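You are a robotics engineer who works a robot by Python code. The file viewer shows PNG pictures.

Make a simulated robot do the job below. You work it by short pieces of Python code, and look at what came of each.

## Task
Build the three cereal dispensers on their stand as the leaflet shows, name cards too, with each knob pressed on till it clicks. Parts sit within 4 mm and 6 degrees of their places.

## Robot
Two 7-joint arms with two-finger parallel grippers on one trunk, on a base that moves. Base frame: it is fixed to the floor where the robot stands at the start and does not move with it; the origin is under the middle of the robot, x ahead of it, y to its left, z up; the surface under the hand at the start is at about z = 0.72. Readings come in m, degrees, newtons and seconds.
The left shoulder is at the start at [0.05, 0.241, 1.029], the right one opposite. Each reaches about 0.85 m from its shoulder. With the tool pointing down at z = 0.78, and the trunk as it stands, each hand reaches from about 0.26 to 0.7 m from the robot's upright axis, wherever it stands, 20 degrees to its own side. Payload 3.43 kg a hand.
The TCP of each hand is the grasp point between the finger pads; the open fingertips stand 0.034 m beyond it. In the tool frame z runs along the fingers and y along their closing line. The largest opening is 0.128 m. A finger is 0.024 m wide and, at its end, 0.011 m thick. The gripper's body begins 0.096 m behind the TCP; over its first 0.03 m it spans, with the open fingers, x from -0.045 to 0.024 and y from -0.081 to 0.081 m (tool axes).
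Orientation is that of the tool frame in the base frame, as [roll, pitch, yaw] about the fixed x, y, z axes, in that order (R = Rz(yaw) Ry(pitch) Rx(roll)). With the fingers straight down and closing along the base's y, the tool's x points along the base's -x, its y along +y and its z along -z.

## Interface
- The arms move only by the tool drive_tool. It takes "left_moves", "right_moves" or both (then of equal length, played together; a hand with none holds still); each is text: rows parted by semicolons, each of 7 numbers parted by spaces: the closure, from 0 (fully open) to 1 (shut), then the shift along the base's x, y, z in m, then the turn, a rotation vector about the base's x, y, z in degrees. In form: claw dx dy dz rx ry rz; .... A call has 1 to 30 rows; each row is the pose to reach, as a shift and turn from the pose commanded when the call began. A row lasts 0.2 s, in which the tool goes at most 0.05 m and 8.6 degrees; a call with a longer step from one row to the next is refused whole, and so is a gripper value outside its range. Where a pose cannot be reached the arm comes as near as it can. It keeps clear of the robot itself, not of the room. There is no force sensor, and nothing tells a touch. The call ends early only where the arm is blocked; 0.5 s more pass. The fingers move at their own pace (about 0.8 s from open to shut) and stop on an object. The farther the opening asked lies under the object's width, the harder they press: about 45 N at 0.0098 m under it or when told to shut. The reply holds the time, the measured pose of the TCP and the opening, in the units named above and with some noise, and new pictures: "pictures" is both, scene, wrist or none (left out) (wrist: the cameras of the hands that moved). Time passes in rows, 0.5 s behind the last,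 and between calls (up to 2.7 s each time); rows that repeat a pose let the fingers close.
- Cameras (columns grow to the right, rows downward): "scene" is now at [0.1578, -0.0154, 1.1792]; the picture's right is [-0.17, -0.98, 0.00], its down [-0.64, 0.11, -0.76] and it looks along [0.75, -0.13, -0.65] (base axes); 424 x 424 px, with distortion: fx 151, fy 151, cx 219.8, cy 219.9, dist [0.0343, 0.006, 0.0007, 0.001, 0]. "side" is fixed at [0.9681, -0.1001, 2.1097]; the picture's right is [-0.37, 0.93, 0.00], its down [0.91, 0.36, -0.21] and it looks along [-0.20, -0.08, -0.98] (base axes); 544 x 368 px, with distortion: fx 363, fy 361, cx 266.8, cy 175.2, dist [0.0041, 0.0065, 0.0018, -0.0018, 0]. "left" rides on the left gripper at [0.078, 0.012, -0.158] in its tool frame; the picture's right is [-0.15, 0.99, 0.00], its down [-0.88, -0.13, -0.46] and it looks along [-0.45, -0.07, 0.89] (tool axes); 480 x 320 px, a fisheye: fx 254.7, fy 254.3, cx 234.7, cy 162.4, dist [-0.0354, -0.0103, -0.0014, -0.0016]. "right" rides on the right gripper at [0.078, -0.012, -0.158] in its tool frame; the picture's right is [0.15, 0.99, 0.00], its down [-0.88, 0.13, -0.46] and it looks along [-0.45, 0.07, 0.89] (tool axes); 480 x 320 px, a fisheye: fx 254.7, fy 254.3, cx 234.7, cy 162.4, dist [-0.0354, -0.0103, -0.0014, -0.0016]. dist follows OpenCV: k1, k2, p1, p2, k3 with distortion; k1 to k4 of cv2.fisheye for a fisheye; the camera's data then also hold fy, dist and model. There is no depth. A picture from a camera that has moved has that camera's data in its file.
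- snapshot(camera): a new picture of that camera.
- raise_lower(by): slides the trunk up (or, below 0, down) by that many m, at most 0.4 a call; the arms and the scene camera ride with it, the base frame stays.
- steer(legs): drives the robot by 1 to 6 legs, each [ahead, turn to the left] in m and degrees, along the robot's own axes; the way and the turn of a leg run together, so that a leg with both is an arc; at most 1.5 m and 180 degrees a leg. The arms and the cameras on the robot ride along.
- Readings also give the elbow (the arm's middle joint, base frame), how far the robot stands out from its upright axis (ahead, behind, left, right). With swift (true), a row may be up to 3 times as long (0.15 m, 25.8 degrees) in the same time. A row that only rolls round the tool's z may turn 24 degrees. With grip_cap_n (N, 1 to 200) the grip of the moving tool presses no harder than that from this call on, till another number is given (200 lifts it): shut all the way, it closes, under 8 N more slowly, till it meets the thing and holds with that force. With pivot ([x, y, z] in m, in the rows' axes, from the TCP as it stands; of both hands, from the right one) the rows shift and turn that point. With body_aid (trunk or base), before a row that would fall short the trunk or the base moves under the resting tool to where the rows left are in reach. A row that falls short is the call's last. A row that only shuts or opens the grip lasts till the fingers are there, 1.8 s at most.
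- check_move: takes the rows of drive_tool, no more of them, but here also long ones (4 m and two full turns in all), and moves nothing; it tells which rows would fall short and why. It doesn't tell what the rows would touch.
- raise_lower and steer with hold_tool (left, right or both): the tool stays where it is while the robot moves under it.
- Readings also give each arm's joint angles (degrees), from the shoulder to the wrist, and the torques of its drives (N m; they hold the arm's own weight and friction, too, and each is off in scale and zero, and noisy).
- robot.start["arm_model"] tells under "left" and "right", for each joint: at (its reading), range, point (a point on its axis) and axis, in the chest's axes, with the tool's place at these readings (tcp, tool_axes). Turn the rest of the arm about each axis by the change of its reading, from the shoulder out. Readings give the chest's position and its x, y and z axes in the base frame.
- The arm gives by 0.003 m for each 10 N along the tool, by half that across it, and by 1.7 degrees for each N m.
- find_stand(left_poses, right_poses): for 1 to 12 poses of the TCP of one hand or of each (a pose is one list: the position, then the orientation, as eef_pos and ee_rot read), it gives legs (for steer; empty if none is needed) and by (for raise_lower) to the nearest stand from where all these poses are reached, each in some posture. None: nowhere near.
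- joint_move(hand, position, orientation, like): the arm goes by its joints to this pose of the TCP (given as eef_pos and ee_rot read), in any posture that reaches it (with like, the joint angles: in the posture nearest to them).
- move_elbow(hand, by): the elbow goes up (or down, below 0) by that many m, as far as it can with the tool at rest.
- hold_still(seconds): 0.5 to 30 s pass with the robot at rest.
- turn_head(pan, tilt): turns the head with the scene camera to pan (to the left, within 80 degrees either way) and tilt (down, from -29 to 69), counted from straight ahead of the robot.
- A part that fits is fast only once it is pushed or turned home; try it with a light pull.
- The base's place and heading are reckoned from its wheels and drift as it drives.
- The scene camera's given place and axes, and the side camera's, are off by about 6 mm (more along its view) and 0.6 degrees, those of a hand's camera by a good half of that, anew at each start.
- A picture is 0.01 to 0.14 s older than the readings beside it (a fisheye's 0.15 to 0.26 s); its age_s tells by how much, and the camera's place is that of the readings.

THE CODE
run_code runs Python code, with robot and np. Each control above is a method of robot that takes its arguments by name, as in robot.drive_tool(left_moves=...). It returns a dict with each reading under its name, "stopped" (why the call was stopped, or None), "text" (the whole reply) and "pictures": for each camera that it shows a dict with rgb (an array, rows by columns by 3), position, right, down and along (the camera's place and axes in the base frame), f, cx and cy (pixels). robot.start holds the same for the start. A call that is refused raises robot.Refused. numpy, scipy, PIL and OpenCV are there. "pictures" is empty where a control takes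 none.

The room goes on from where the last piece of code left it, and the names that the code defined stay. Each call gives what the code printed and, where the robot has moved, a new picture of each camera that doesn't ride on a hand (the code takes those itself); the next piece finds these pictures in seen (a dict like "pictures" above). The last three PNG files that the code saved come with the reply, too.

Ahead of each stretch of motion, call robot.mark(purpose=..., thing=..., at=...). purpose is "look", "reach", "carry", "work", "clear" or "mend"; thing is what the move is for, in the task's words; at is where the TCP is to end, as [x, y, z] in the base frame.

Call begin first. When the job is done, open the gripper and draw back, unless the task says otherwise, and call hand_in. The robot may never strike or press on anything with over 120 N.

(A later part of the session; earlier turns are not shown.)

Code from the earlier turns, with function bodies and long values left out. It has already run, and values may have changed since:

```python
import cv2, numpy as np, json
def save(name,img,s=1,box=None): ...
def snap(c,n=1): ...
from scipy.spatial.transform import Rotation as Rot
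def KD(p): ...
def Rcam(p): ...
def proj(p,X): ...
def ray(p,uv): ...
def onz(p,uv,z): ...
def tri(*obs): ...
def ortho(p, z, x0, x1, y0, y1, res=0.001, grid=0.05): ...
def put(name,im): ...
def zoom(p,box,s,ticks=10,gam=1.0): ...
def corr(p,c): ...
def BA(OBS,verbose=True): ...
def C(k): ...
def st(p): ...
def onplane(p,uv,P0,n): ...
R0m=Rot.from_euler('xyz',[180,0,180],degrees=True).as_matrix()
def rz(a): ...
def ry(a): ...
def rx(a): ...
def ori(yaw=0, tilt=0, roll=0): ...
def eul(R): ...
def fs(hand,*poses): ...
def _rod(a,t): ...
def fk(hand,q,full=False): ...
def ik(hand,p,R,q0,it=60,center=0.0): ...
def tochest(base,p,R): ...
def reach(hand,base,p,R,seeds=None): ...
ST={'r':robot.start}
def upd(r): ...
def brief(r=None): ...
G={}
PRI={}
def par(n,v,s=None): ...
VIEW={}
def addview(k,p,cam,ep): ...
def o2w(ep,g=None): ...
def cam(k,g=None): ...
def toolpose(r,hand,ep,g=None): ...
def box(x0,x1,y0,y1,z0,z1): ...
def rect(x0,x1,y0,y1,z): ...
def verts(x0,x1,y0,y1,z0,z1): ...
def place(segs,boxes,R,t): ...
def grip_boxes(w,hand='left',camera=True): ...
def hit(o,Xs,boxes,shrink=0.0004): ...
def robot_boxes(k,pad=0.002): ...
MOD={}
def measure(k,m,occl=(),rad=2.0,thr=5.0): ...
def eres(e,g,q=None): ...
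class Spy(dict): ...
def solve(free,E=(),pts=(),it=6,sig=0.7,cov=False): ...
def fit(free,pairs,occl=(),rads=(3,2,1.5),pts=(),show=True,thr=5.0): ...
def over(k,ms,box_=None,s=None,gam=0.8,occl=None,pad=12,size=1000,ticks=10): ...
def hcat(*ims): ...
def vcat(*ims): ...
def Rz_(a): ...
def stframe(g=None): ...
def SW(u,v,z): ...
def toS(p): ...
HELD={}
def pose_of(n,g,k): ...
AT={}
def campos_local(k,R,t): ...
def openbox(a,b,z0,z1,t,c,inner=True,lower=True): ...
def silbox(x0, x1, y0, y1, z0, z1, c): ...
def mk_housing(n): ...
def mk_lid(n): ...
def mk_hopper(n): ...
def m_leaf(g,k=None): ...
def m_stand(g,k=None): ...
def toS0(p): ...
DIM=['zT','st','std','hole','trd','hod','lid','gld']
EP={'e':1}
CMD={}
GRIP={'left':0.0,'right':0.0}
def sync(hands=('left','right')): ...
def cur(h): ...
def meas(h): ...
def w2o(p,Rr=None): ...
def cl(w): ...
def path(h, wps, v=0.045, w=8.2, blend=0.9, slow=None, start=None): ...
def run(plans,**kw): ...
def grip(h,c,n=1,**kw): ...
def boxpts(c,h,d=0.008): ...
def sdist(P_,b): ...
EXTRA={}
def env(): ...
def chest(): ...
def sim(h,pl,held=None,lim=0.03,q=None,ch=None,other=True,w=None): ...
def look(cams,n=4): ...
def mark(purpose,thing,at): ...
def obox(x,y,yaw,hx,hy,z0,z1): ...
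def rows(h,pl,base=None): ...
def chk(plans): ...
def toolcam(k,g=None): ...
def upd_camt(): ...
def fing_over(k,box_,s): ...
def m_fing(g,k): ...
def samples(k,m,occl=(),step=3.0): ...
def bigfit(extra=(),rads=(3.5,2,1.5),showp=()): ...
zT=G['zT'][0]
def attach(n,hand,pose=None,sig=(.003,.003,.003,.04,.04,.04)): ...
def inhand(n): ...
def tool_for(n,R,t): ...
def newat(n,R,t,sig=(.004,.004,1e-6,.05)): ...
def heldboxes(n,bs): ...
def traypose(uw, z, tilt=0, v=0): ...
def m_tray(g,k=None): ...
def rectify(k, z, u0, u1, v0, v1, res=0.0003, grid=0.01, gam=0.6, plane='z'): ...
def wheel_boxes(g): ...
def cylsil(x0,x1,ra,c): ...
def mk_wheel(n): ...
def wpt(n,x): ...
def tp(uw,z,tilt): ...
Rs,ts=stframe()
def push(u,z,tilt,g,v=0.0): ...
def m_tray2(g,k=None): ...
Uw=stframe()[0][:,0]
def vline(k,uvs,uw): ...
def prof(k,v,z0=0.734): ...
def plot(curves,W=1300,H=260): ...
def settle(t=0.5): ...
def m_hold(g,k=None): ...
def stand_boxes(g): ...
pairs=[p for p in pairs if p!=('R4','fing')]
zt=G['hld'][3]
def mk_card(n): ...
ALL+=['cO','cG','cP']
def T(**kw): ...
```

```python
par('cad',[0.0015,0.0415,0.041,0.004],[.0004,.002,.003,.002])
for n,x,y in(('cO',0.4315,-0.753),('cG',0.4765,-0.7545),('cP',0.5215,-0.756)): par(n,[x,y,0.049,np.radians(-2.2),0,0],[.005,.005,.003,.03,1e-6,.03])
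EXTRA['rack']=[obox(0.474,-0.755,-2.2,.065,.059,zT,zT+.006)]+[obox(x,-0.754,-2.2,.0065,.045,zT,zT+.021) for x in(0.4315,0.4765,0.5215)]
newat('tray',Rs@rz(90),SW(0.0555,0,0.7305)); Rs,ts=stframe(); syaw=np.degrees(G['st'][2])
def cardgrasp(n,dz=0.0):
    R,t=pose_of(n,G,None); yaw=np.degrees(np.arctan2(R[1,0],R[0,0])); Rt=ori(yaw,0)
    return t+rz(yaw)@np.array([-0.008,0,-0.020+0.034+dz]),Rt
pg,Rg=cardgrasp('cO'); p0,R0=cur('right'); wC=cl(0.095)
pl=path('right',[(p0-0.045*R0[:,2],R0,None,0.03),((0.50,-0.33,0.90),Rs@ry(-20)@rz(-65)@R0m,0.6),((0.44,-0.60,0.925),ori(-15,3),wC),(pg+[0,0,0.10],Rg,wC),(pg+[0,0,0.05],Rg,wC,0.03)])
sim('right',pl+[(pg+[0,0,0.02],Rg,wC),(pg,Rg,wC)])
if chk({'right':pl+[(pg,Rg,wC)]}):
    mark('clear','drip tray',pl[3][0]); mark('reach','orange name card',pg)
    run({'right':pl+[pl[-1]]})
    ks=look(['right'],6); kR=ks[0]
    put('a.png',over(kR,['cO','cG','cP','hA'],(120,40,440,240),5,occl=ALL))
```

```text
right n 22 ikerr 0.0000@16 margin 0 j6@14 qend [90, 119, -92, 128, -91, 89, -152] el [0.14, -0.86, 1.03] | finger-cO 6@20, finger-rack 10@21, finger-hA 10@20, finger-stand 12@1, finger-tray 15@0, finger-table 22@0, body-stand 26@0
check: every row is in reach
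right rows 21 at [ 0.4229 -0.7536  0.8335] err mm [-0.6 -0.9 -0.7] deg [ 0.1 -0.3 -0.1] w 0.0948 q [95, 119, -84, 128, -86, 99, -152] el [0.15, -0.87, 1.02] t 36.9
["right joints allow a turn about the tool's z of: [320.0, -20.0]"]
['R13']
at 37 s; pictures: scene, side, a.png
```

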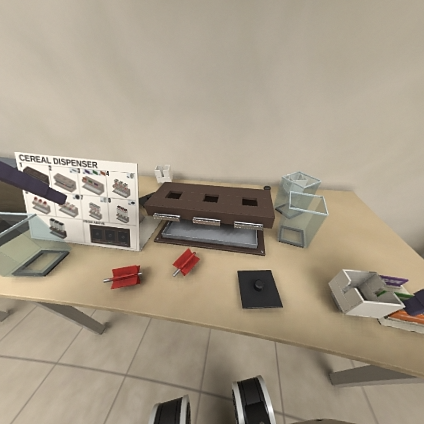

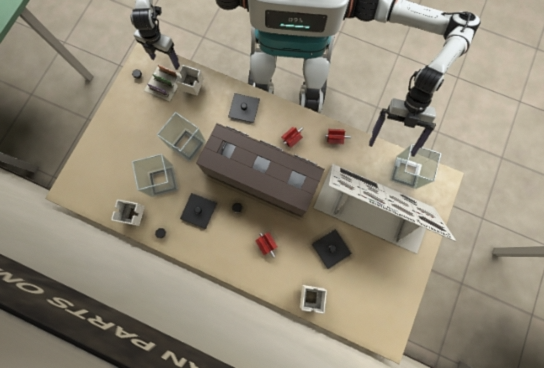

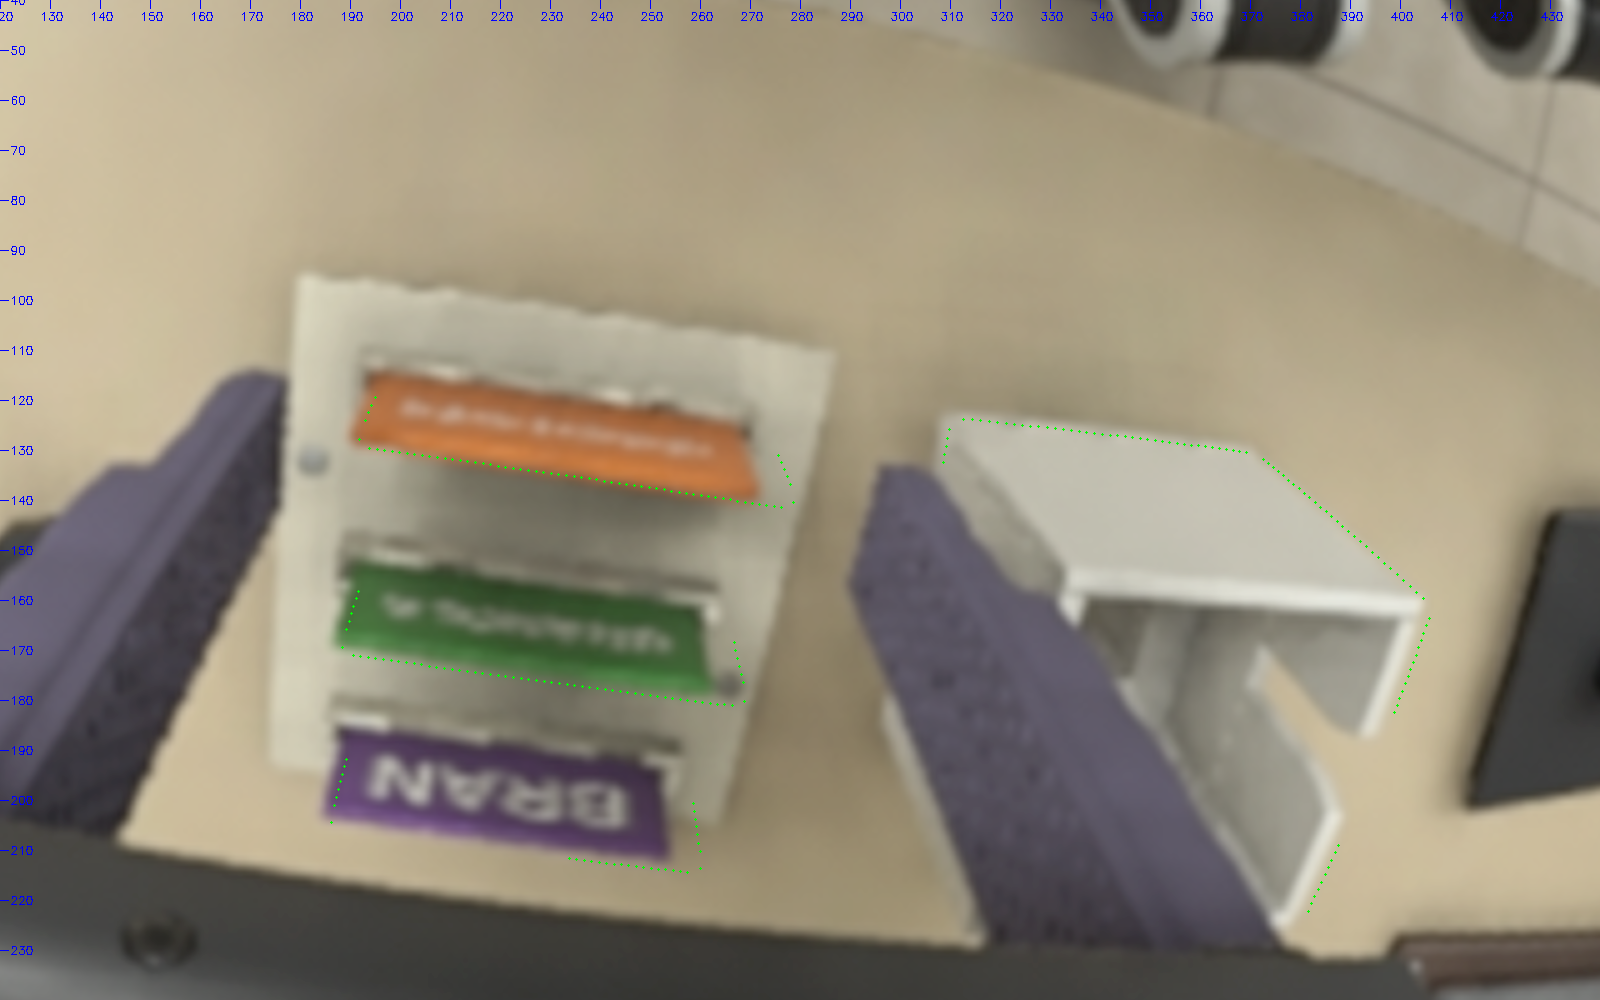

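```python
par('cad',[0.0015,0.039,0.041,0.004],[.0004,.002,.003,.002])
for n,x,y in(('cO',0.431,-0.757),('cG',0.476,-0.7585),('cP',0.521,-0.760)): par(n,[x,y,0.049,np.radians(-2.2),0,0],[.005,.005,.003,.03,1e-6,.03])
def cpt(n,sg): 
    def f(g):
        R,t=pose_of(n,g,'S0'); return t+R@np.array([0,sg*g['cad'][1],0])
    return f
cp=[(k,cpt('cP',-1),np.array(uv)) for k,uv in dict(S2=(407.6,279.6),R1=(85.5,34.6),D0=(146.7,83.5),R0=(22.8,124.5)).items()]+[(k,cpt('cG',-1),np.array(uv)) for k,uv in dict(R1=(93,15.7),D0=(152,73.8),R0=(21.5,109.8)).items()]+[(k,cpt('cO',-1),np.array(uv)) for k,uv in dict(D0=(157.3,64.8),R0=(20.7,93.5)).items()]+[('S2',cpt('cO',1),np.array((397.5,310.3)))]
CN=['cO','cG','cP']
fit(['cad']+CN+['v_'+kR],[(k,n) for k in(kR,'S2','R1') for n in CN]+[(kR,'hA'),(kR,'lA')],ALL,rads=(2,1.5,1.2),pts=cp)
print(G['v_'+kR])
put('a.png',hcat(over(kR,CN,(175,100,290,225),6,occl=ALL),over('R1',CN,(75,0,140,60),6,occl=ALL),over('S2',CN,(365,262,424,335),6,occl=ALL)))
```

```text
cad [0.0015 0.0393 0.041  0.004 ] sd [0.0003 0.0002 0.003  0.002 ]
cO [ 0.4333 -0.7555  0.0455 -0.042   0.      0.0077] sd [0.0004 0.0004 0.0008 0.0065 0.     0.0263]
cG [ 0.4778 -0.757   0.0459 -0.0385  0.      0.0029] sd [0.0004 0.0004 0.0008 0.0075 0.     0.0268]
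cP [ 0.5226 -0.7586  0.0457 -0.0372  0.     -0.0043] sd [0.0005 0.0004 0.0007 0.0115 0.     0.0274]
R13/cO:32,0.11 R13/cG:32,0.11 R13/cP:19,0.15 S2/cO:9,0.10 S2/cG:11,0.11 S2/cP:11,0.21 R1/cO:3,0.29 R1/cG:11,0.19 R1/cP:11,0.31 R13/hA:45,0.29 R13/lA:59,0.42
[ 0.0011  0.0007  0.      0.0017 -0.0028  0.0018]
at 37 s; pictures: a.png
```

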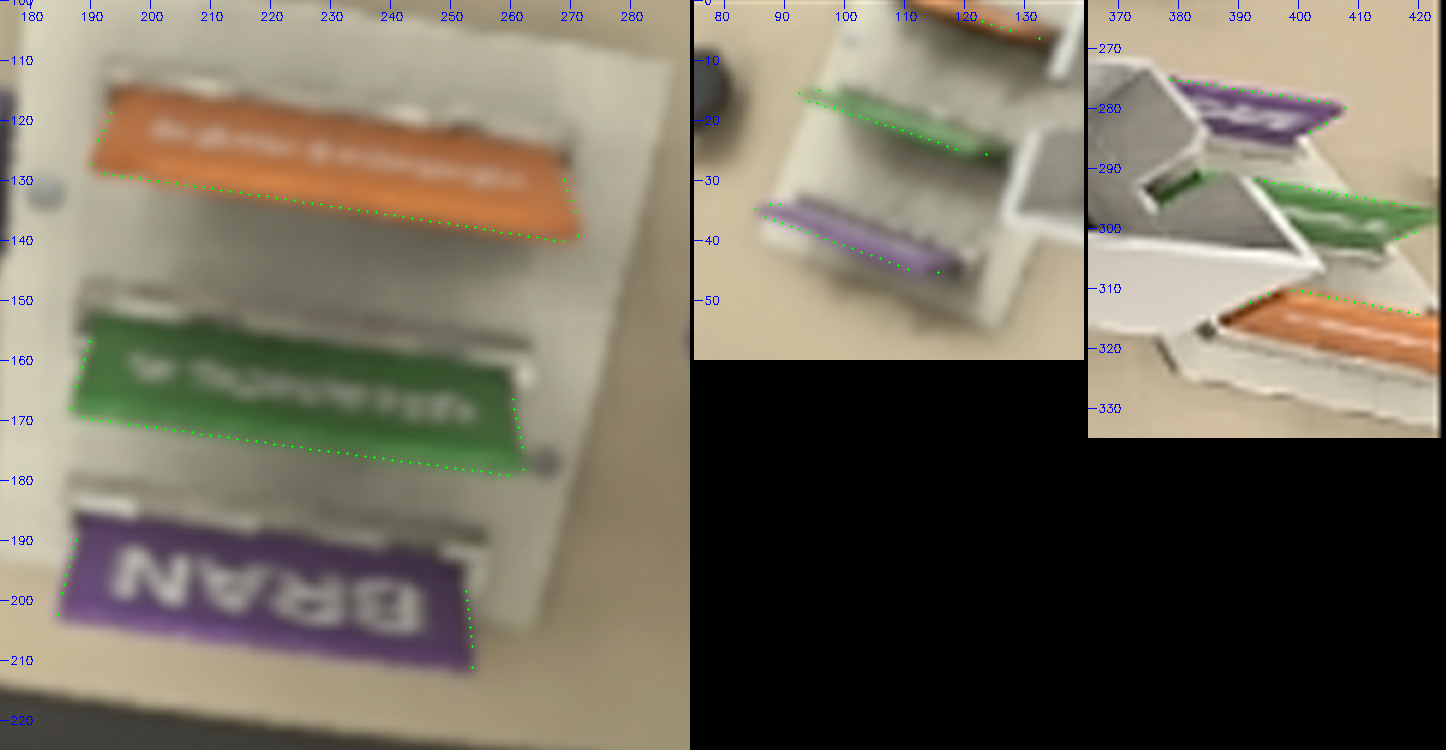

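```python
def off(k):
    h=VIEW[k]['cam']; p,R=toolcam(k); pc,Rc_=cur(h); return pc-p,Rc_@R.T
def cardgrasp(n,dz=0.0):
    R,t=pose_of(n,G,None); yaw=np.degrees(np.arctan2(R[1,0],R[0,0])); Rt=ori(yaw,0)
    return t+rz(yaw)@np.array([-0.0075,0,-0.018+0.034+dz]),Rt
o,oR=off(kR); print(o,Rot.from_matrix(oR).as_rotvec(degrees=True))
pg,Rg=cardgrasp('cO'); pg=pg+o
wC=cl(0.092)
pl=path('right',[(pg+[0,0,0.025],Rg,wC,0.02),(pg,Rg,wC,0.015)],blend=0.7)
sim('right',pl)
run({'right':pl+[(pg,Rg,1.0)]},grip_cap_n=12)
settle()
ks=look(['right'],6); kR=ks[0]
put('a.png',over(kR,['cO'],(150,90,330,200),6,occl=ALL))
print(ST['r']['right_grip_width'])
```

```text
[0.0004 0.0001 0.0005] [-0.2479  0.3121 -0.1977]
right n 5 ikerr 0.0000@0 margin 17 j4@3 qend [84, 119, -88, 127, -90, 86, -153] el [0.15, -0.86, 1.04] | finger-cO 7@2, finger-rack 9@4, finger-hA 13@0, finger-table 28@4
right rows 6 at [ 0.4267 -0.7562  0.7822] err mm [ 0.6 -1.1 -0.9] deg [-0.  -0.1  0.2] w 0.0793 q [92, 119, -93, 128, -92, 89, -153] el [0.15, -0.87, 1.02] t 39.4
["right joints allow a turn about the tool's z of: [320.0, -20.0]"]
['R14']
0.0792
at 40 s; pictures: scene, side, a.png
```

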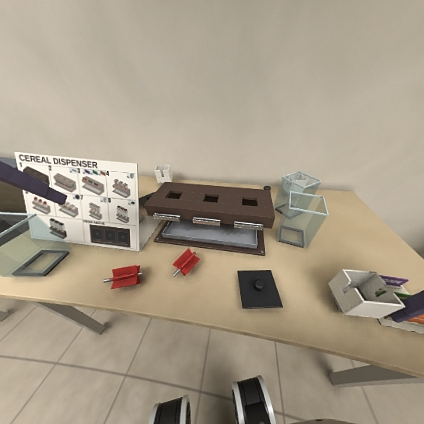

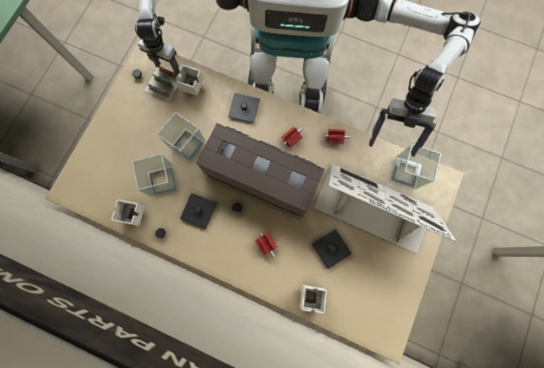

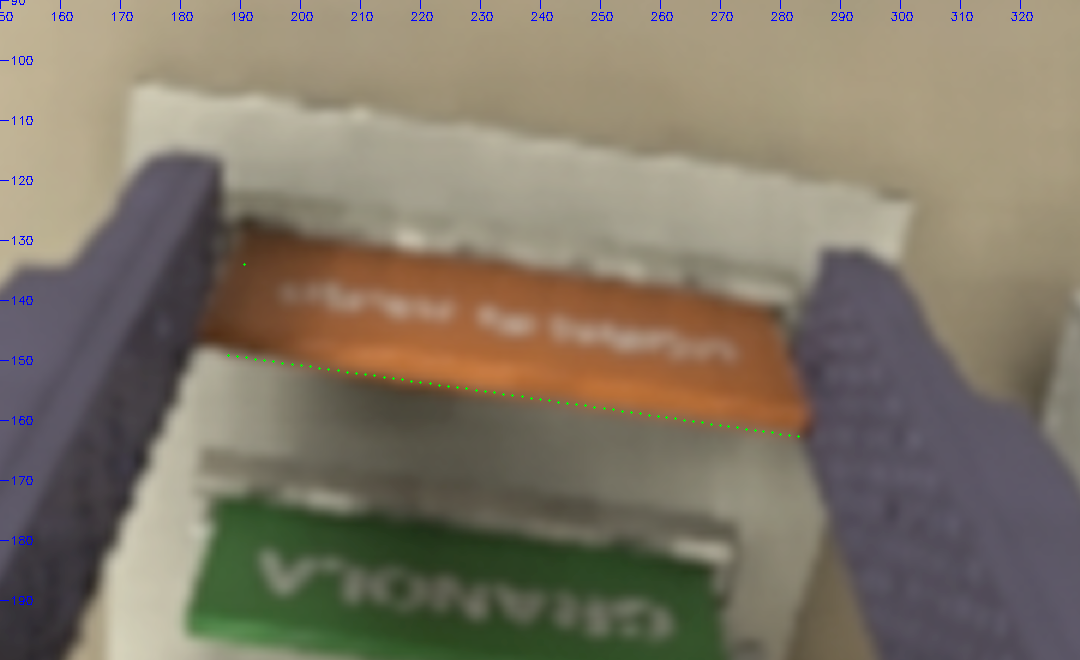

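```python
par('cad',[0.0016,0.04,0.041,0.004],[.0004,.0003,.003,.002])
def cardplace(n,v,ztop,u=-0.0064): return tool_for(n,Rs,SW(u,v,ztop))
def carry_card(n,v):
    R,t=pose_of(n,G,None); p0,R0=cur('right'); t=t-R0[:,1]*((t-p0)@R0[:,1])
    pin=attach(n,'right',(R,t),sig=(.002,.0005,.0015,.02,.03,.02))
    pH,RH=cardplace(n,v,0.901,-0.009)
    mid=np.array([0.5*(p0[0]+pH[0])-0.01,0.5*(p0[1]+pH[1]),0.945])
    pl=path('right',[(p0+[0,0,0.03],R0,1,0.022),(p0+[0,0.0,0.125],R0,1),(mid,R0,1),(pH+[-0.018,-0.03,0.028],RH,1),(pH,RH,1,0.02)],blend=0.75)
    sim('right',pl,heldboxes(n,[box(-.0016,.0016,-.04,.04,-.041,0)]),w=0.08)
    return pin,pl
pin,pl=carry_card('cO',0.1347)
if chk({'right':pl}):
    mark('carry','orange name card',cardplace('cO',0.1347,0.88)[0])
    run({'right':pl+[pl[-1]]})
    ks=look(['right','left','scene'],6); kR,kL,kS=ks
    put('a.png',hcat(over(kR,['cO','hold','stand'],(140,70,360,235),4.5,occl=ALL),over(kL,['cO','hold'],(30,115,130,200),6,occl=ALL)))
```

```text
right n 23 ikerr 0.0848@22 margin 0 j2@20 qend [104, -23, -91, 2, -82, 101, -129] el [0.41, -0.35, 1.09] | held-rack -6@0, finger-stand 4@22, held-stand 7@22, held-table 10@0, finger-rack 14@0, finger-hA 20@0, held-hA 29@4
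check: right hand would fall short: row 21, 22, 23 (row 21: the arm would meet the robot's body; short by 0.019 m and 0.0 degrees; no clear posture reaches the last pose from here; it does with the base 0.1 m ahead and 0.0 to the left; it does with the tool turned by [10.0, -11.0, 0.0] degrees about the base axes; with body_aid the robot looks for a place from which the rows are in reach)
at 40 s; pictures: scene, side
```

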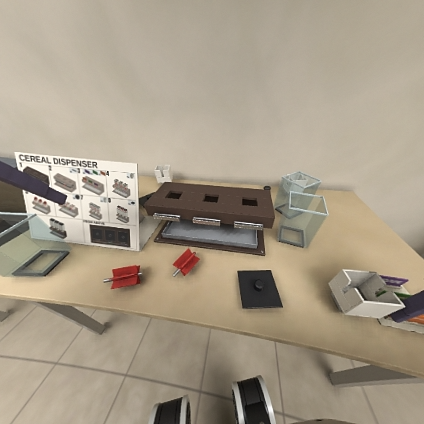

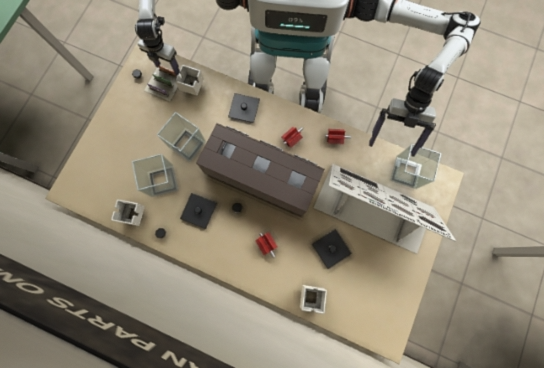

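```python
b=(0.078,-0.340,32,1.03)
for nm,p,R in [('cardL',cardplace('cO',0.1347,0.90)[0],ori(-2,0)),('cardG',(0.47,-0.757,0.783),ori(-2,0)),('cardGhi',(0.47,-0.757,0.91),ori(-2,0)),('hA',(0.451,-0.638,0.83),ori(-87,0)),('hA',(0.451,-0.638,0.83),ori(3,0)),('hAput',(0.69,-0.236,0.98),ori(-2,0))]:
    print(nm,reach('right',b,p,R,[ST['r']['right_joint angles']]))
p0,R0=cur('right')
pl=path('right',[(p0+[0,0,0.03],R0,1,0.022),(p0+[0,0.0,0.14],R0,1)],blend=0.75)
mark('carry','orange name card',cardplace('cO',0.1347,0.88)[0])
run({'right':pl})
def steer(legs,**kw):
    before={h:cur(h) for h in CMD}; r0=ST['r']
    r=upd(robot.steer(legs=legs,**kw)); old=G['e%d'%EP['e']].copy(); EP['e']+=1
    par('e%d'%EP['e'],old,[.02,.02,.04]); sync(); brief()
    ex=[l for l in r['text'].split('\n') if not any(l.startswith(x) for x in('clock','left_','right_','trunk','robot x','stands','chest','head'))]
    if ex: print(ex)
steer([[0,16]],hold_tool='left')
```

```text
cardL err 0.000 m 20 q [108, 8, -100, 54, -72, 95, -102] el [0.51, -0.38, 1.12]
cardG err 0.000 m 8 q [69, 139, -88, 123, -83, 72, -163] el [0.19, -0.81, 1.11]
cardGhi err 0.000 m 8 q [77, 139, -64, 119, -73, 100, -163] el [0.18, -0.82, 1.09]
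hA err 0.000 m 2 q [67, 135, -70, 142, -78, 80, -53] el [0.21, -0.81, 1.12]
hA err 0.000 m 2 q [72, 134, -72, 142, -79, 83, -142] el [0.21, -0.82, 1.1]
hAput err 0.000 m 14 q [116, 27, -104, 57, -70, 101, -117] el [0.53, -0.48, 1.15]
right rows 6 at [ 0.4253 -0.7563  0.9233] err mm [-0.8 -1.2  0.2] deg [-0.  -0.1  0.2] w 0.0792 q [84, 115, -60, 122, -74, 109, -151] el [0.16, -0.87, 1.06] t 41.6
["right joints allow a turn about the tool's z of: [340.0, -20.0]"]
left [0.4804, 0.1484, 0.9907] [179.9, 30.3, -172.1] w 0.1283 q [112.7, 43.0, -94.5, 86.3, -84.4, 73.6, -159.8] el [0.0736, 0.1734, 1.1269]
right [0.5266, -0.6481, 0.9236] [-179.9, 0.0, -166.2] w 0.0792 q [83.7, 115.3, -60.1, 122.4, -74.2, 108.8, -151.0] el [0.3065, -0.8259, 1.0578]
base [0.082, -0.3466, 32.5] chest [0.0781, -0.3428, 1.0343] t 44.8 head [-10.0, 40.5]
at 45 s; pictures: scene, side
```

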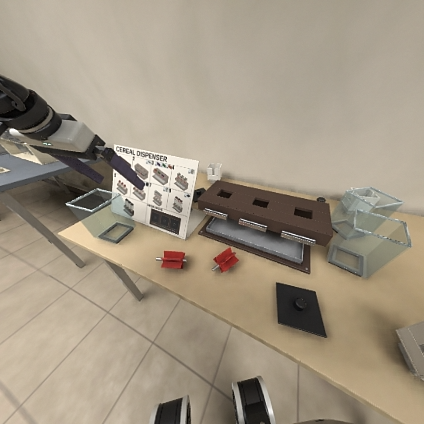

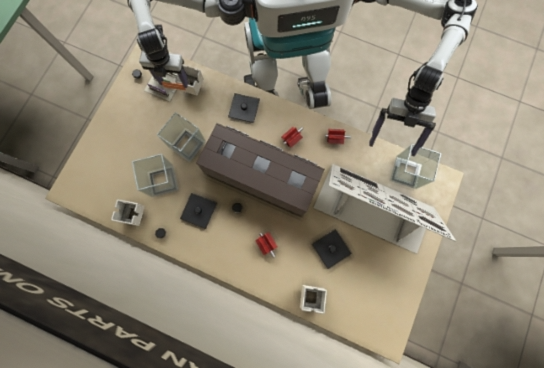

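```python
def localize(objs,cams=('scene','left','right'),rads=(6,3,1.5),n=6):
    ks=look(list(cams),n); en='e%d'%EP['e']
    E=fit([en]+['v_'+k for k in ks],[(k,m) for k in ks for m in objs if m not in HELD],ALL+['leaf'],rads=rads)
    return ks
ks=localize(['stand','hold','lA','w1','w2','hA'])
pairs+=[(ks[0],m) for m in('stand','hold','lA','w1','w2')]+[(ks[1],m) for m in('stand','hold')]+[(ks[2],m) for m in('hA','lA')]+[('R13',m) for m in('hA','lA','fing')]
p0,R0=cur('right'); pH,RH=cardplace('cO',0.1347,0.901,-0.009)
pl=path('right',[((0.55,-0.40,0.95),RH,1),(pH+[-0.018,-0.03,0.028],RH,1),(pH,RH,1,0.02)],blend=0.75)
sim('right',pl,heldboxes('cO',[box(-.0016,.0016,-.04,.04,-.041,0)]),w=0.08)
if chk({'right':pl}):
    run({'right':pl+[pl[-1]]})
    ks=look(['right','left','scene'],6); kR,kL,kS=ks
    put('a.png',hcat(over(kR,['cO','hold','stand'],(140,70,360,235),4.5,occl=ALL),over(kL,['cO','hold'],(30,115,130,200),6,occl=ALL)))
```

```text
['S15', 'L15', 'R15']
e2 [-0.0003  0.0007 -0.0034] sd [0.0004 0.0004 0.0008]
S15/stand:126,0.12 S15/hold:60,0.11 S15/lA:53,0.09 S15/w1:36,0.20 S15/w2:34,0.19 S15/hA:24,0.13 L15/stand:87,0.13 L15/hold:49,0.16 L15/w1:49,0.13 L15/w2:61,0.33 R15/stand:41,0.24 R15/hold:7,0.52 R15/lA:69,0.46 R15/w1:17,0.37 R15/w2:50,0.21 R15/hA:65,0.84
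right n 17 ikerr 0.0000@3 margin 0 j6@4 qend [105, 10, -93, 55, -78, 97, -100] el [0.52, -0.38, 1.11] | finger-stand 4@16, held-stand 7@16
check: every row is in reach
right rows 18 at [ 0.599  -0.0976  0.9189] err mm [-0.5  0.4  1.5] deg [-0.  -0.1 -0.1] w 0.0792 q [101, 10, -88, 55, -84, 100, -99] el [0.52, -0.38, 1.1] t 49.0
["right joints allow a turn about the tool's z of: [270.0, -70.0]"]
['R16', 'L16', 'S16']
at 49 s; pictures: scene, side, a.png
```

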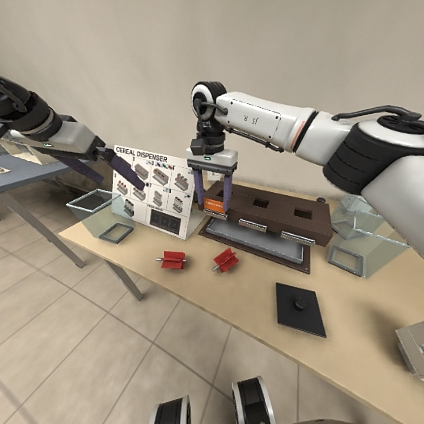

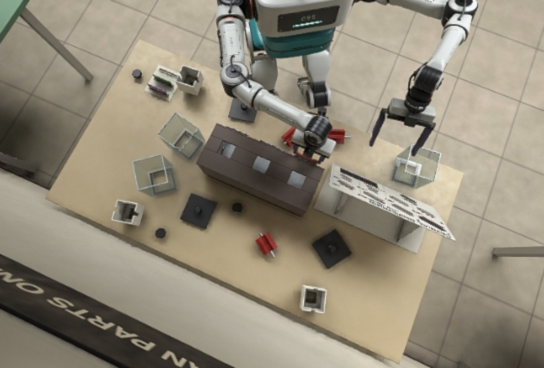

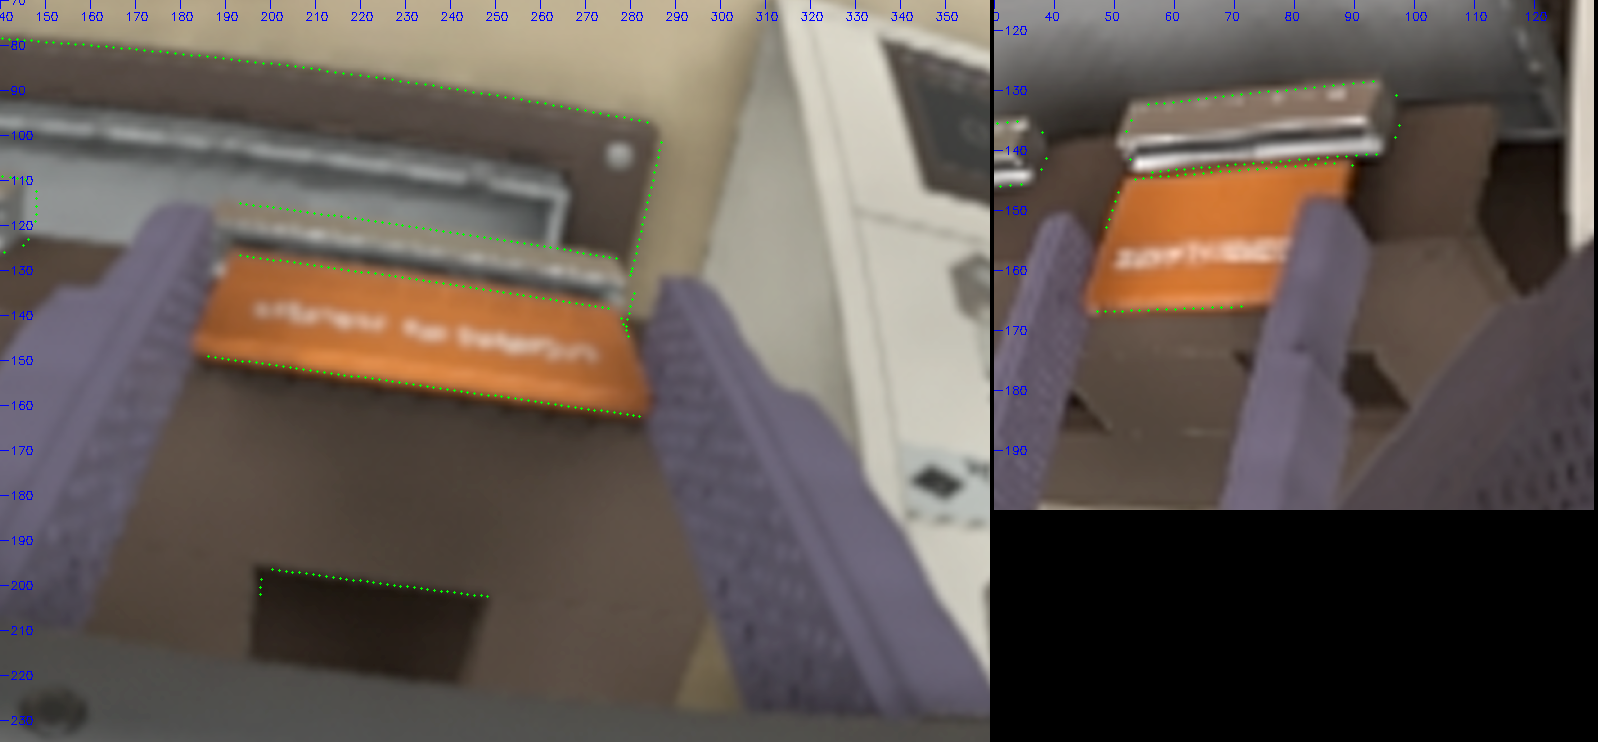

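```python
def pose_of(n,g,k):
    h=VIEW[k].get('held',{}).get(n) if k else HELD.get(n)
    if h:
        hand,pn,R0,t0=h; d=g[pn]
        if k:
            kk=hand[0].upper()+k[1:]
            if kk in VIEW: p,R=toolcam(kk,g)
            else: v=VIEW[k]; p,R=toolpose(v['r'],hand,v['ep'],g)
        else: p,R=cur(hand)
        return R@Rot.from_rotvec(d[3:]).as_matrix()@R0, p+R@(t0+d[:3])
    pn=VIEW[k].get('at',{}).get(n,n) if k else AT.get(n,n)
    d=g[pn]; R=Rz_(d[3])
    if len(d)>4: R=R@Rot.from_rotvec([d[4],d[5],0]).as_matrix()
    return R,d[:3]+np.array([0,0,g['zT'][0]])
def loosen(ks,s=0.0009,a=0.002):
    for k in ks:
        if k[0]!='D': PRI['v_'+k]=(np.zeros(6),np.array([s]*3+[a]*3))
def report(n,k,local=(0,0,0),Rref=None):
    R,t=pose_of(n,G,k); Rs_=stframe()[0]
    print(n,'in stand frame',toS(t+R@np.array(local)),'rot',Rot.from_matrix(Rs_.T@R@(np.eye(3) if Rref is None else Rref.T)).as_rotvec(degrees=True).round(2)); return R,t
def correct(n,k,Rgoal,tgoal):
    # commanded tool pose that brings the held part, as seen in view k, to the goal
    R,t=pose_of(n,G,k); pc,Rc_=cur(VIEW[k]['held'][n][0]); dR=Rgoal@R.T
    return np.array(tgoal)+dR@(pc-t),dR@Rc_
loosen(ks)
E=fit([pin,'cad']+['v_'+k for k in ks],[(k,m) for k in ks for m in('cO','hold','stand')],ALL+['leaf'],rads=(2.5,1.5))
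report('cO',kR); report('cO',kR,(0,0,-G['cad'][2])); print(off(kR)[0],[(G['v_'+k]*1000).round(1) for k in ks]); print(inhand('cO')[1])
put('a.png',hcat(over(kR,['cO','hold'],(175,105,300,170),7,occl=ALL),over(kL,['cO','hold'],(35,120,105,175),8,occl=ALL)))
```

```text
in7_cO [ 0.0001  0.0001  0.0001 -0.0003  0.0275  0.0011] sd [0.0005 0.0004 0.0007 0.012  0.0179 0.0066]
cad [0.0018 0.0399 0.0403 0.004 ] sd [0.0003 0.0003 0.0008 0.002 ]
R16/cO:62,0.11 R16/hold:86,0.17 R16/stand:146,0.13 L16/cO:22,0.14 L16/hold:48,0.19 L16/stand:58,0.08 S16/cO:11,0.14 S16/hold:58,0.09 S16/stand:104,0.08
cO in stand frame [-0.0083  0.1362  0.9026] rot [0.07 1.42 0.08]
cO in stand frame [-0.0093  0.1362  0.8622] rot [0.07 1.42 0.08]
[-0.0007 -0.0014 -0.0017] [array([ 1. , -0.2,  0.8,  2.9, -1.5,  2.9]), array([ 0.9,  0.5, -0.2,  0.3, -1.2,  0.4]), array([-0.6, -0.4,  0.2, -0.3,  1.7,  1.1])]
[-0.0071  0.0001  0.0166]
at 49 s; pictures: a.png
```

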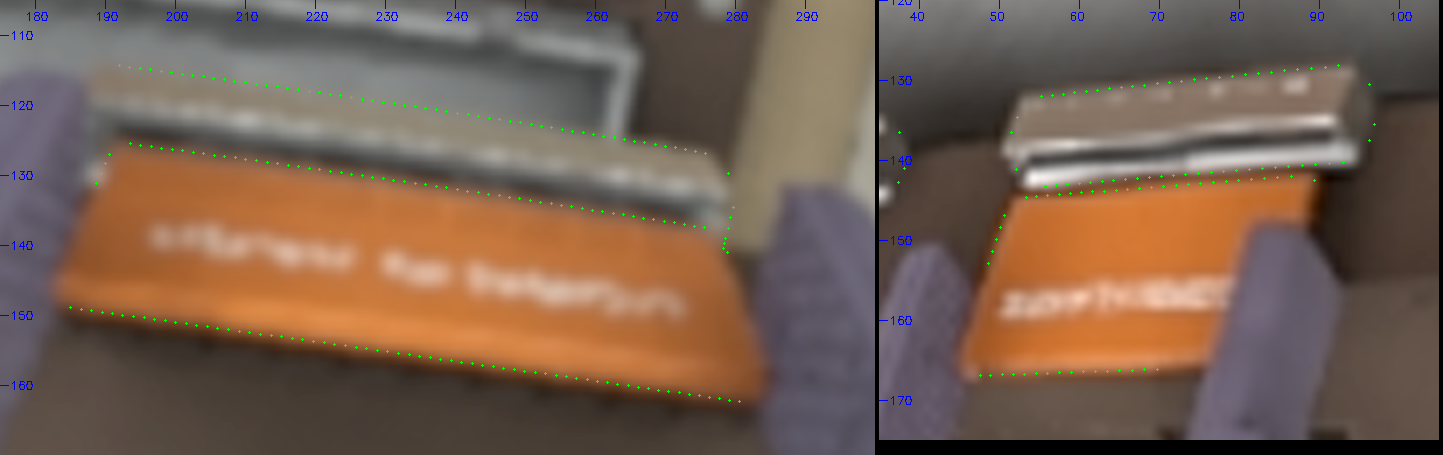

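```python
Rs,ts=stframe()
def insert_card(n,k,v):
    R,t=pose_of(n,G,k); b=toS(t+R@np.array([0,0,-G['cad'][2]])); p0,R0=cur('right')
    d=np.array([-0.0071,v,0.8405])-b; yawerr=Rot.from_matrix(Rs.T@R).as_rotvec(degrees=True)[2]; R1=rz(-yawerr)@R0
    p1=p0+Rs@(d*[1,1,0.3]); p2=p0+Rs@d; print('shift',d,'yaw',yawerr)
    return path('right',[(p1,R1,1,0.006),(p2,R1,1,0.007)],blend=0.5)
pl=insert_card('cO',kR,0.1351)
run({'right':pl+[pl[-1]]})
ks=look(['right','left'],6); kR,kL=ks; loosen(ks)
put('a.png',hcat(over(kR,['cO','hold'],(175,105,300,170),7,occl=ALL),over(kL,['cO','hold'],(35,120,105,175),8,occl=ALL)))
```

```text
shift [ 0.0022 -0.0011 -0.0217] yaw 0.08424477505283892
right rows 6 at [ 0.6022 -0.0983  0.8981] err mm [0.5 0.9 2.4] deg [-0.  -0.3  0. ] w 0.0792 q [100, 10, -88, 57, -85, 98, -99] el [0.52, -0.39, 1.09] t 50.2
["right joints allow a turn about the tool's z of: [270.0, -70.0]"]
['R17', 'L17']
at 50 s; pictures: scene, side, a.png
```

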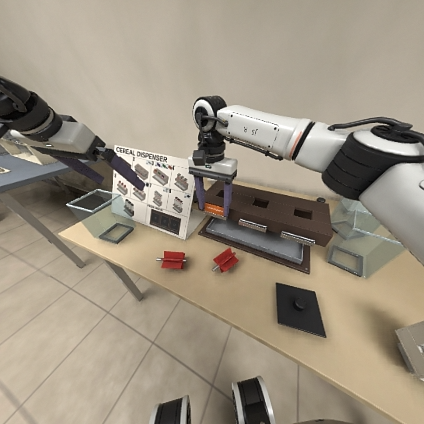

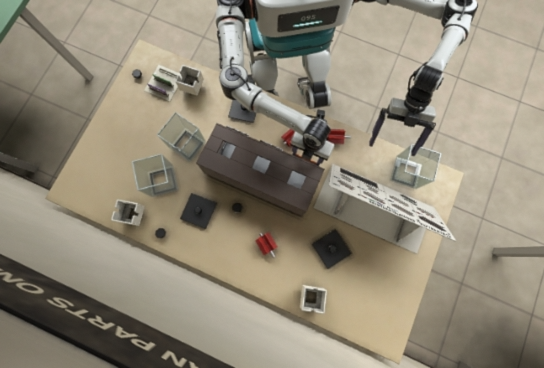

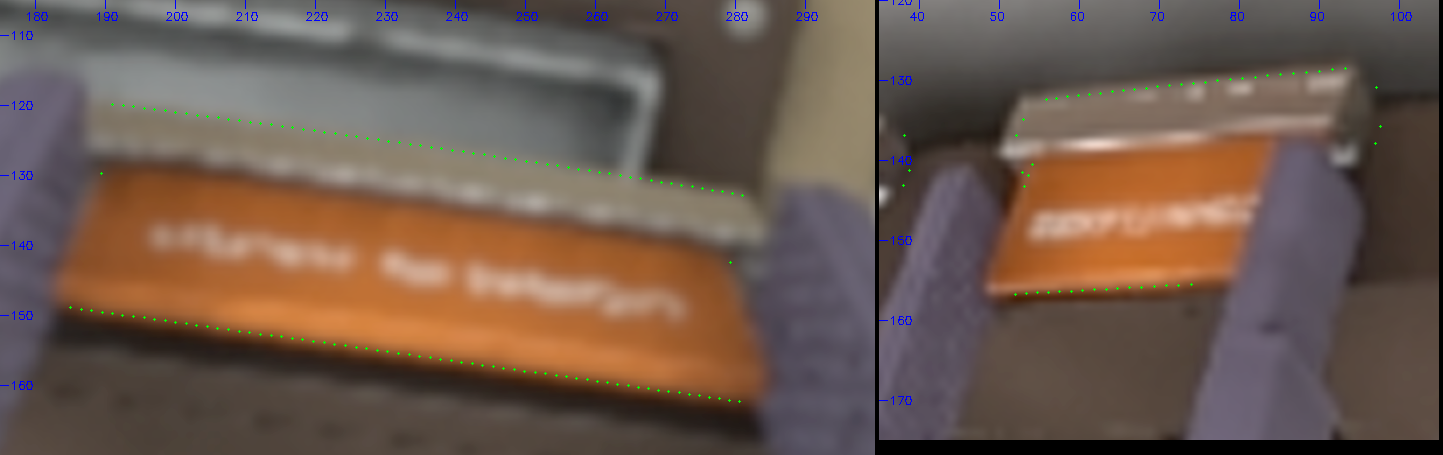

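```python
def release_and_hover(n_old,v_old,n_new,thing_old,thing_new):
    p0,R0=cur('right'); wC=cl(0.093)
    newat(n_old,Rs,SW(-0.0064,v_old,0.879),sig=(.002,.002,.002,.02,.02,.05))
    pg,Rg=cardgrasp(n_new)
    mark('clear',thing_old,p0+[-0.01,0,0.05])
    g0=GRIP['right']; GRIP['right']=wC
    pl=[(p0,R0,wC)]+path('right',[(p0+[-0.004,0,0.035],R0,wC,0.025),(p0+[-0.04,-0.06,0.05],R0,wC),((pg[0]+0.02,-0.62,0.925),Rg,wC),(pg+[0,0,0.11],Rg,wC),(pg+[0,0,0.04],Rg,wC,0.03)],blend=0.75); GRIP['right']=g0
    sim('right',pl+[(pg+[0,0,0.02],Rg,wC),(pg,Rg,wC)])
    if chk({'right':pl+[(pg,Rg,wC)]}):
        run({'right':pl[:4]+pl[4:]+[pl[-1]]}) if False else None
        return pl,pg
pl,pg=release_and_hover('cO',0.135,'cG','orange name card','green name card')
mark('reach','green name card',pg)
run({'right':pl+[pl[-1]]})
ks=look(['right','left'],6); kR,kL=ks; loosen(ks)
E=fit(['v_'+kR],[(kR,m) for m in('cG','cP','hA')],ALL,rads=(3,1.5)); print(off(kR)[0])
put('a.png',hcat(over(kR,['cG','cP'],(170,90,300,200),6,occl=ALL),over(kL,['cO','hold'],(35,120,105,175),8,occl=ALL)))
```

```text
right n 25 ikerr 0.0000@24 margin 0 j6@13 qend [84, 139, -92, 123, -90, 82, -161] el [0.18, -0.82, 1.06] | finger-stand 2@0, finger-cO 5@1, finger-cG 7@24, finger-rack 9@24, finger-hA 17@23, finger-table 28@24
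check: every row is in reach
right rows 24 at [ 0.4692 -0.7558  0.8233] err mm [-1.1  1.   0.2] deg [ 0.2 -0.2  0.1] w 0.0934 q [86, 140, -84, 123, -86, 90, -162] el [0.18, -0.82, 1.05] t 55.5
["right joints allow a turn about the tool's z of: [340.0, -10.0]"]
['R18', 'L18']
R18/cG:33,0.24 R18/cP:33,0.17 R18/hA:83,0.11
[-0.0016 -0.0033 -0.0008]
at 55 s; pictures: scene, side, a.png
```

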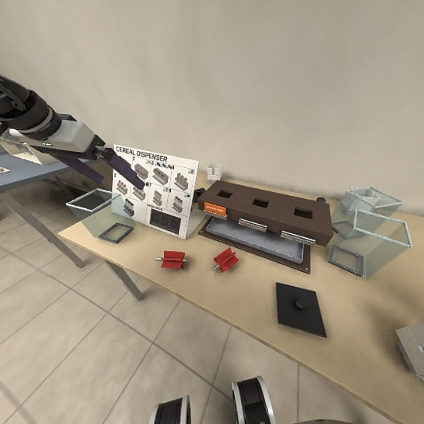

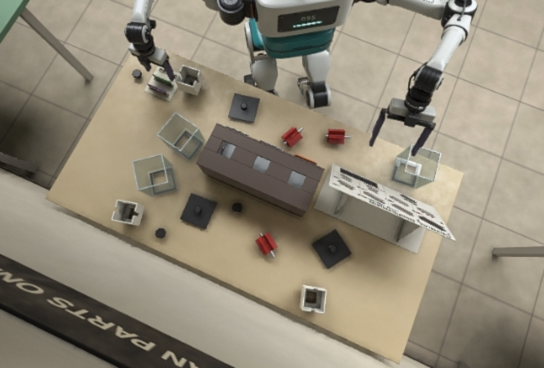

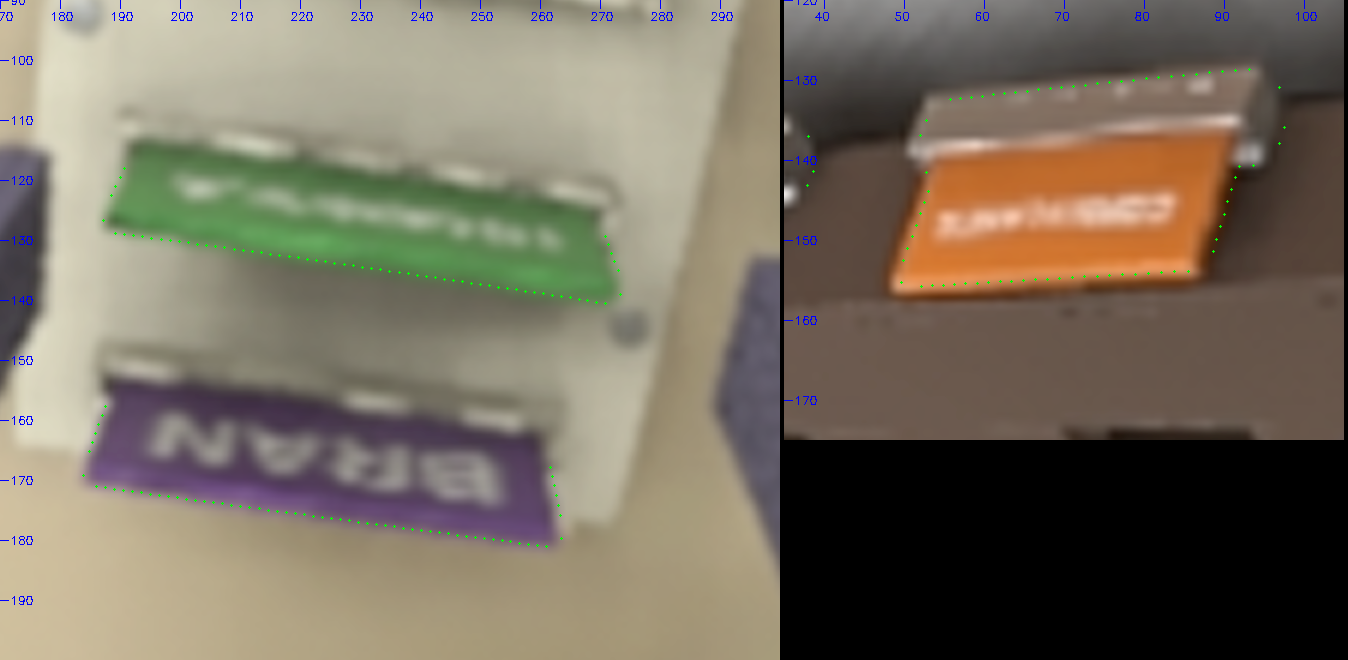

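```python
def pick_card(n,k,v,thing):
    o,oR=off(k); pg,Rg=cardgrasp(n); R,t=pose_of(n,G,None); pg=pg+o; wC=GRIP['right']
    pl=path('right',[(pg+[0,0,0.02],Rg,wC,0.02),(pg,Rg,wC,0.015)],blend=0.7)
    run({'right':pl+[(pg,Rg,1.0)]},grip_cap_n=12)
    w=ST['r']['right_grip_width']; assert 0.077<w<0.082,w
    p0,R0=cur('right'); pin=attach(n,'right',(R,t+o),sig=(.002,.0005,.0015,.02,.03,.02))
    pH,RH=cardplace(n,v,0.900,-0.0095); pH=pH+OFFS
    pl=path('right',[(p0+[0,0,0.03],R0,1,0.022),(p0+[0,0.0,0.125],R0,1),((0.53,-0.60,0.945),R0,1),(pH+[-0.02,-0.03,0.028],RH,1),(pH,RH,1,0.02)],blend=0.75)
    sim('right',pl,heldboxes(n,[box(-.0016,.0016,-.04,.04,-.041,0)]),w=0.08)
    assert chk({'right':pl})
    mark('carry',thing,cardplace(n,v,0.88)[0])
    run({'right':pl+[pl[-1]]})
    ks=look(['right','left','scene'],6); loosen(ks)
    fit([pin]+['v_'+k for k in ks],[(k,m) for k in ks for m in(n,'hold','stand')],ALL+['leaf'],rads=(3,2,1.5))
    report(n,ks[0]); report(n,ks[0],(0,0,-G['cad'][2])); print('off',off(ks[0])[0],'inhand',inhand(n)[1])
    put('a.png',hcat(over(ks[0],[n,'hold'],(175,105,300,170),7,occl=ALL),over(ks[2],[n,'hold'],None,7,occl=ALL)))
    return ks
OFFS=np.array([-0.0007,-0.0014,-0.0017])
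ks=pick_card('cG',kR,0.0,'green name card')
```

```text
right rows 6 at [ 0.4684 -0.7581  0.7803] err mm [-0.3  1.9 -2. ] deg [ 0.1 -0.2  0. ] w 0.0794 q [87, 140, -93, 123, -91, 84, -162] el [0.18, -0.82, 1.04] t 58.2
["right joints allow a turn about the tool's z of: [330.0, -10.0]"]
right n 20 ikerr 0.0002@10 margin 0 j6@10 qend [104, 37, -89, 90, -79, 99, -92] el [0.55, -0.53, 1.1] | held-rack -5@0, finger-stand 6@19, held-stand 7@19, held-table 9@0, finger-rack 13@0, finger-hA 27@0
check: every row is in reach
right rows 21 at [ 0.5923 -0.2334  0.9148] err mm [-0.7  0.6  0.5] deg [ 0.1 -0.  -0.1] w 0.0794 q [103, 37, -88, 90, -80, 100, -92] el [0.56, -0.53, 1.09] t 63.1
["right joints allow a turn about the tool's z of: [270.0, -80.0]"]
['R19', 'L19', 'S19']
in9_cG [-0.0001 -0.      0.0004  0.      0.0128  0.0025] sd [0.0003 0.0004 0.0007 0.0116 0.0072 0.0071]
R19/cG:63,0.14 R19/hold:83,0.20 R19/stand:168,0.11 L19/cG:14,0.44 L19/hold:29,0.18 L19/stand:72,0.10 S19/cG:15,0.08 S19/hold:46,0.11 S19/stand:118,0.08
cG in stand frame [-0.0097  0.0002  0.8983] rot [0.15 0.72 0.01]
cG in stand frame [-0.0102  0.0003  0.8579] rot [0.15 0.72 0.01]
off [-0.0004 -0.0016 -0.0004] inhand [-0.0076 -0.      0.0164]
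at 63 s; pictures: scene, side, a.png
```

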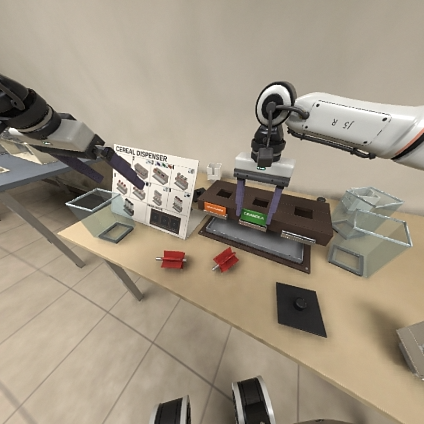

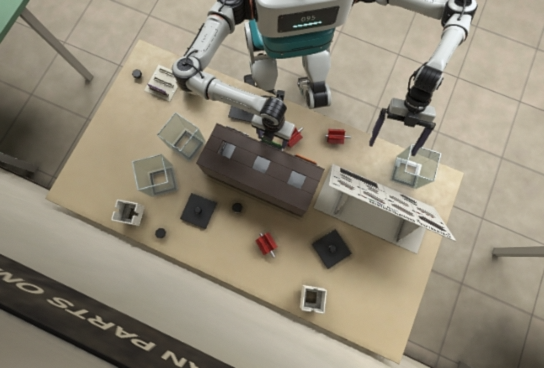

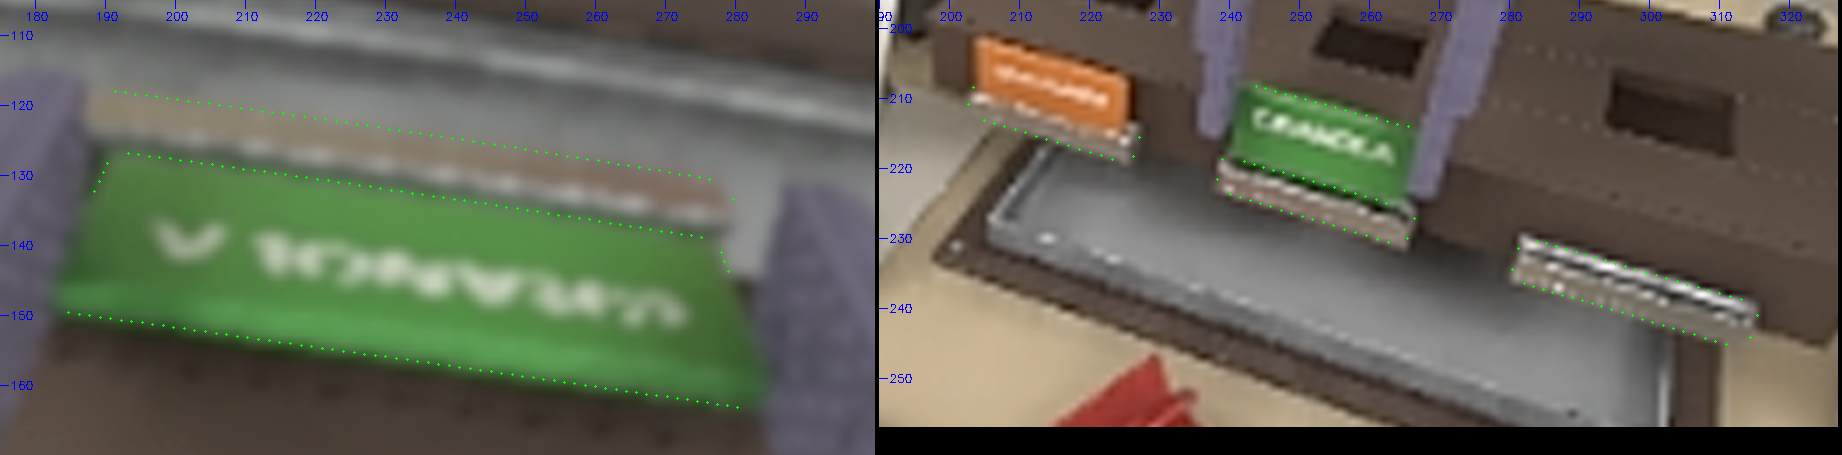

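```python
pl=insert_card('cG',ks[0],0.0)
run({'right':pl+[pl[-1]]})
ks=look(['right','scene'],6); kR,kS=ks; loosen(ks)
put('a.png',hcat(over(kR,['cG','hold'],(175,105,300,170),6,occl=ALL),zoom(VIEW[kS]['p'],(225,195,285,240),8,10,0.8)))
```

```text
shift [ 0.0031 -0.0003 -0.0174] yaw 0.00594043935305764
right rows 6 at [ 0.5964 -0.2328  0.8985] err mm [0.3 1.6 1.7] deg [ 0.1 -0.  -0.1] w 0.0794 q [101, 37, -88, 90, -81, 98, -92] el [0.56, -0.53, 1.08] t 64.4
["right joints allow a turn about the tool's z of: [270.0, -80.0]"]
['R20', 'S20']
at 64 s; pictures: scene, side, a.png
```

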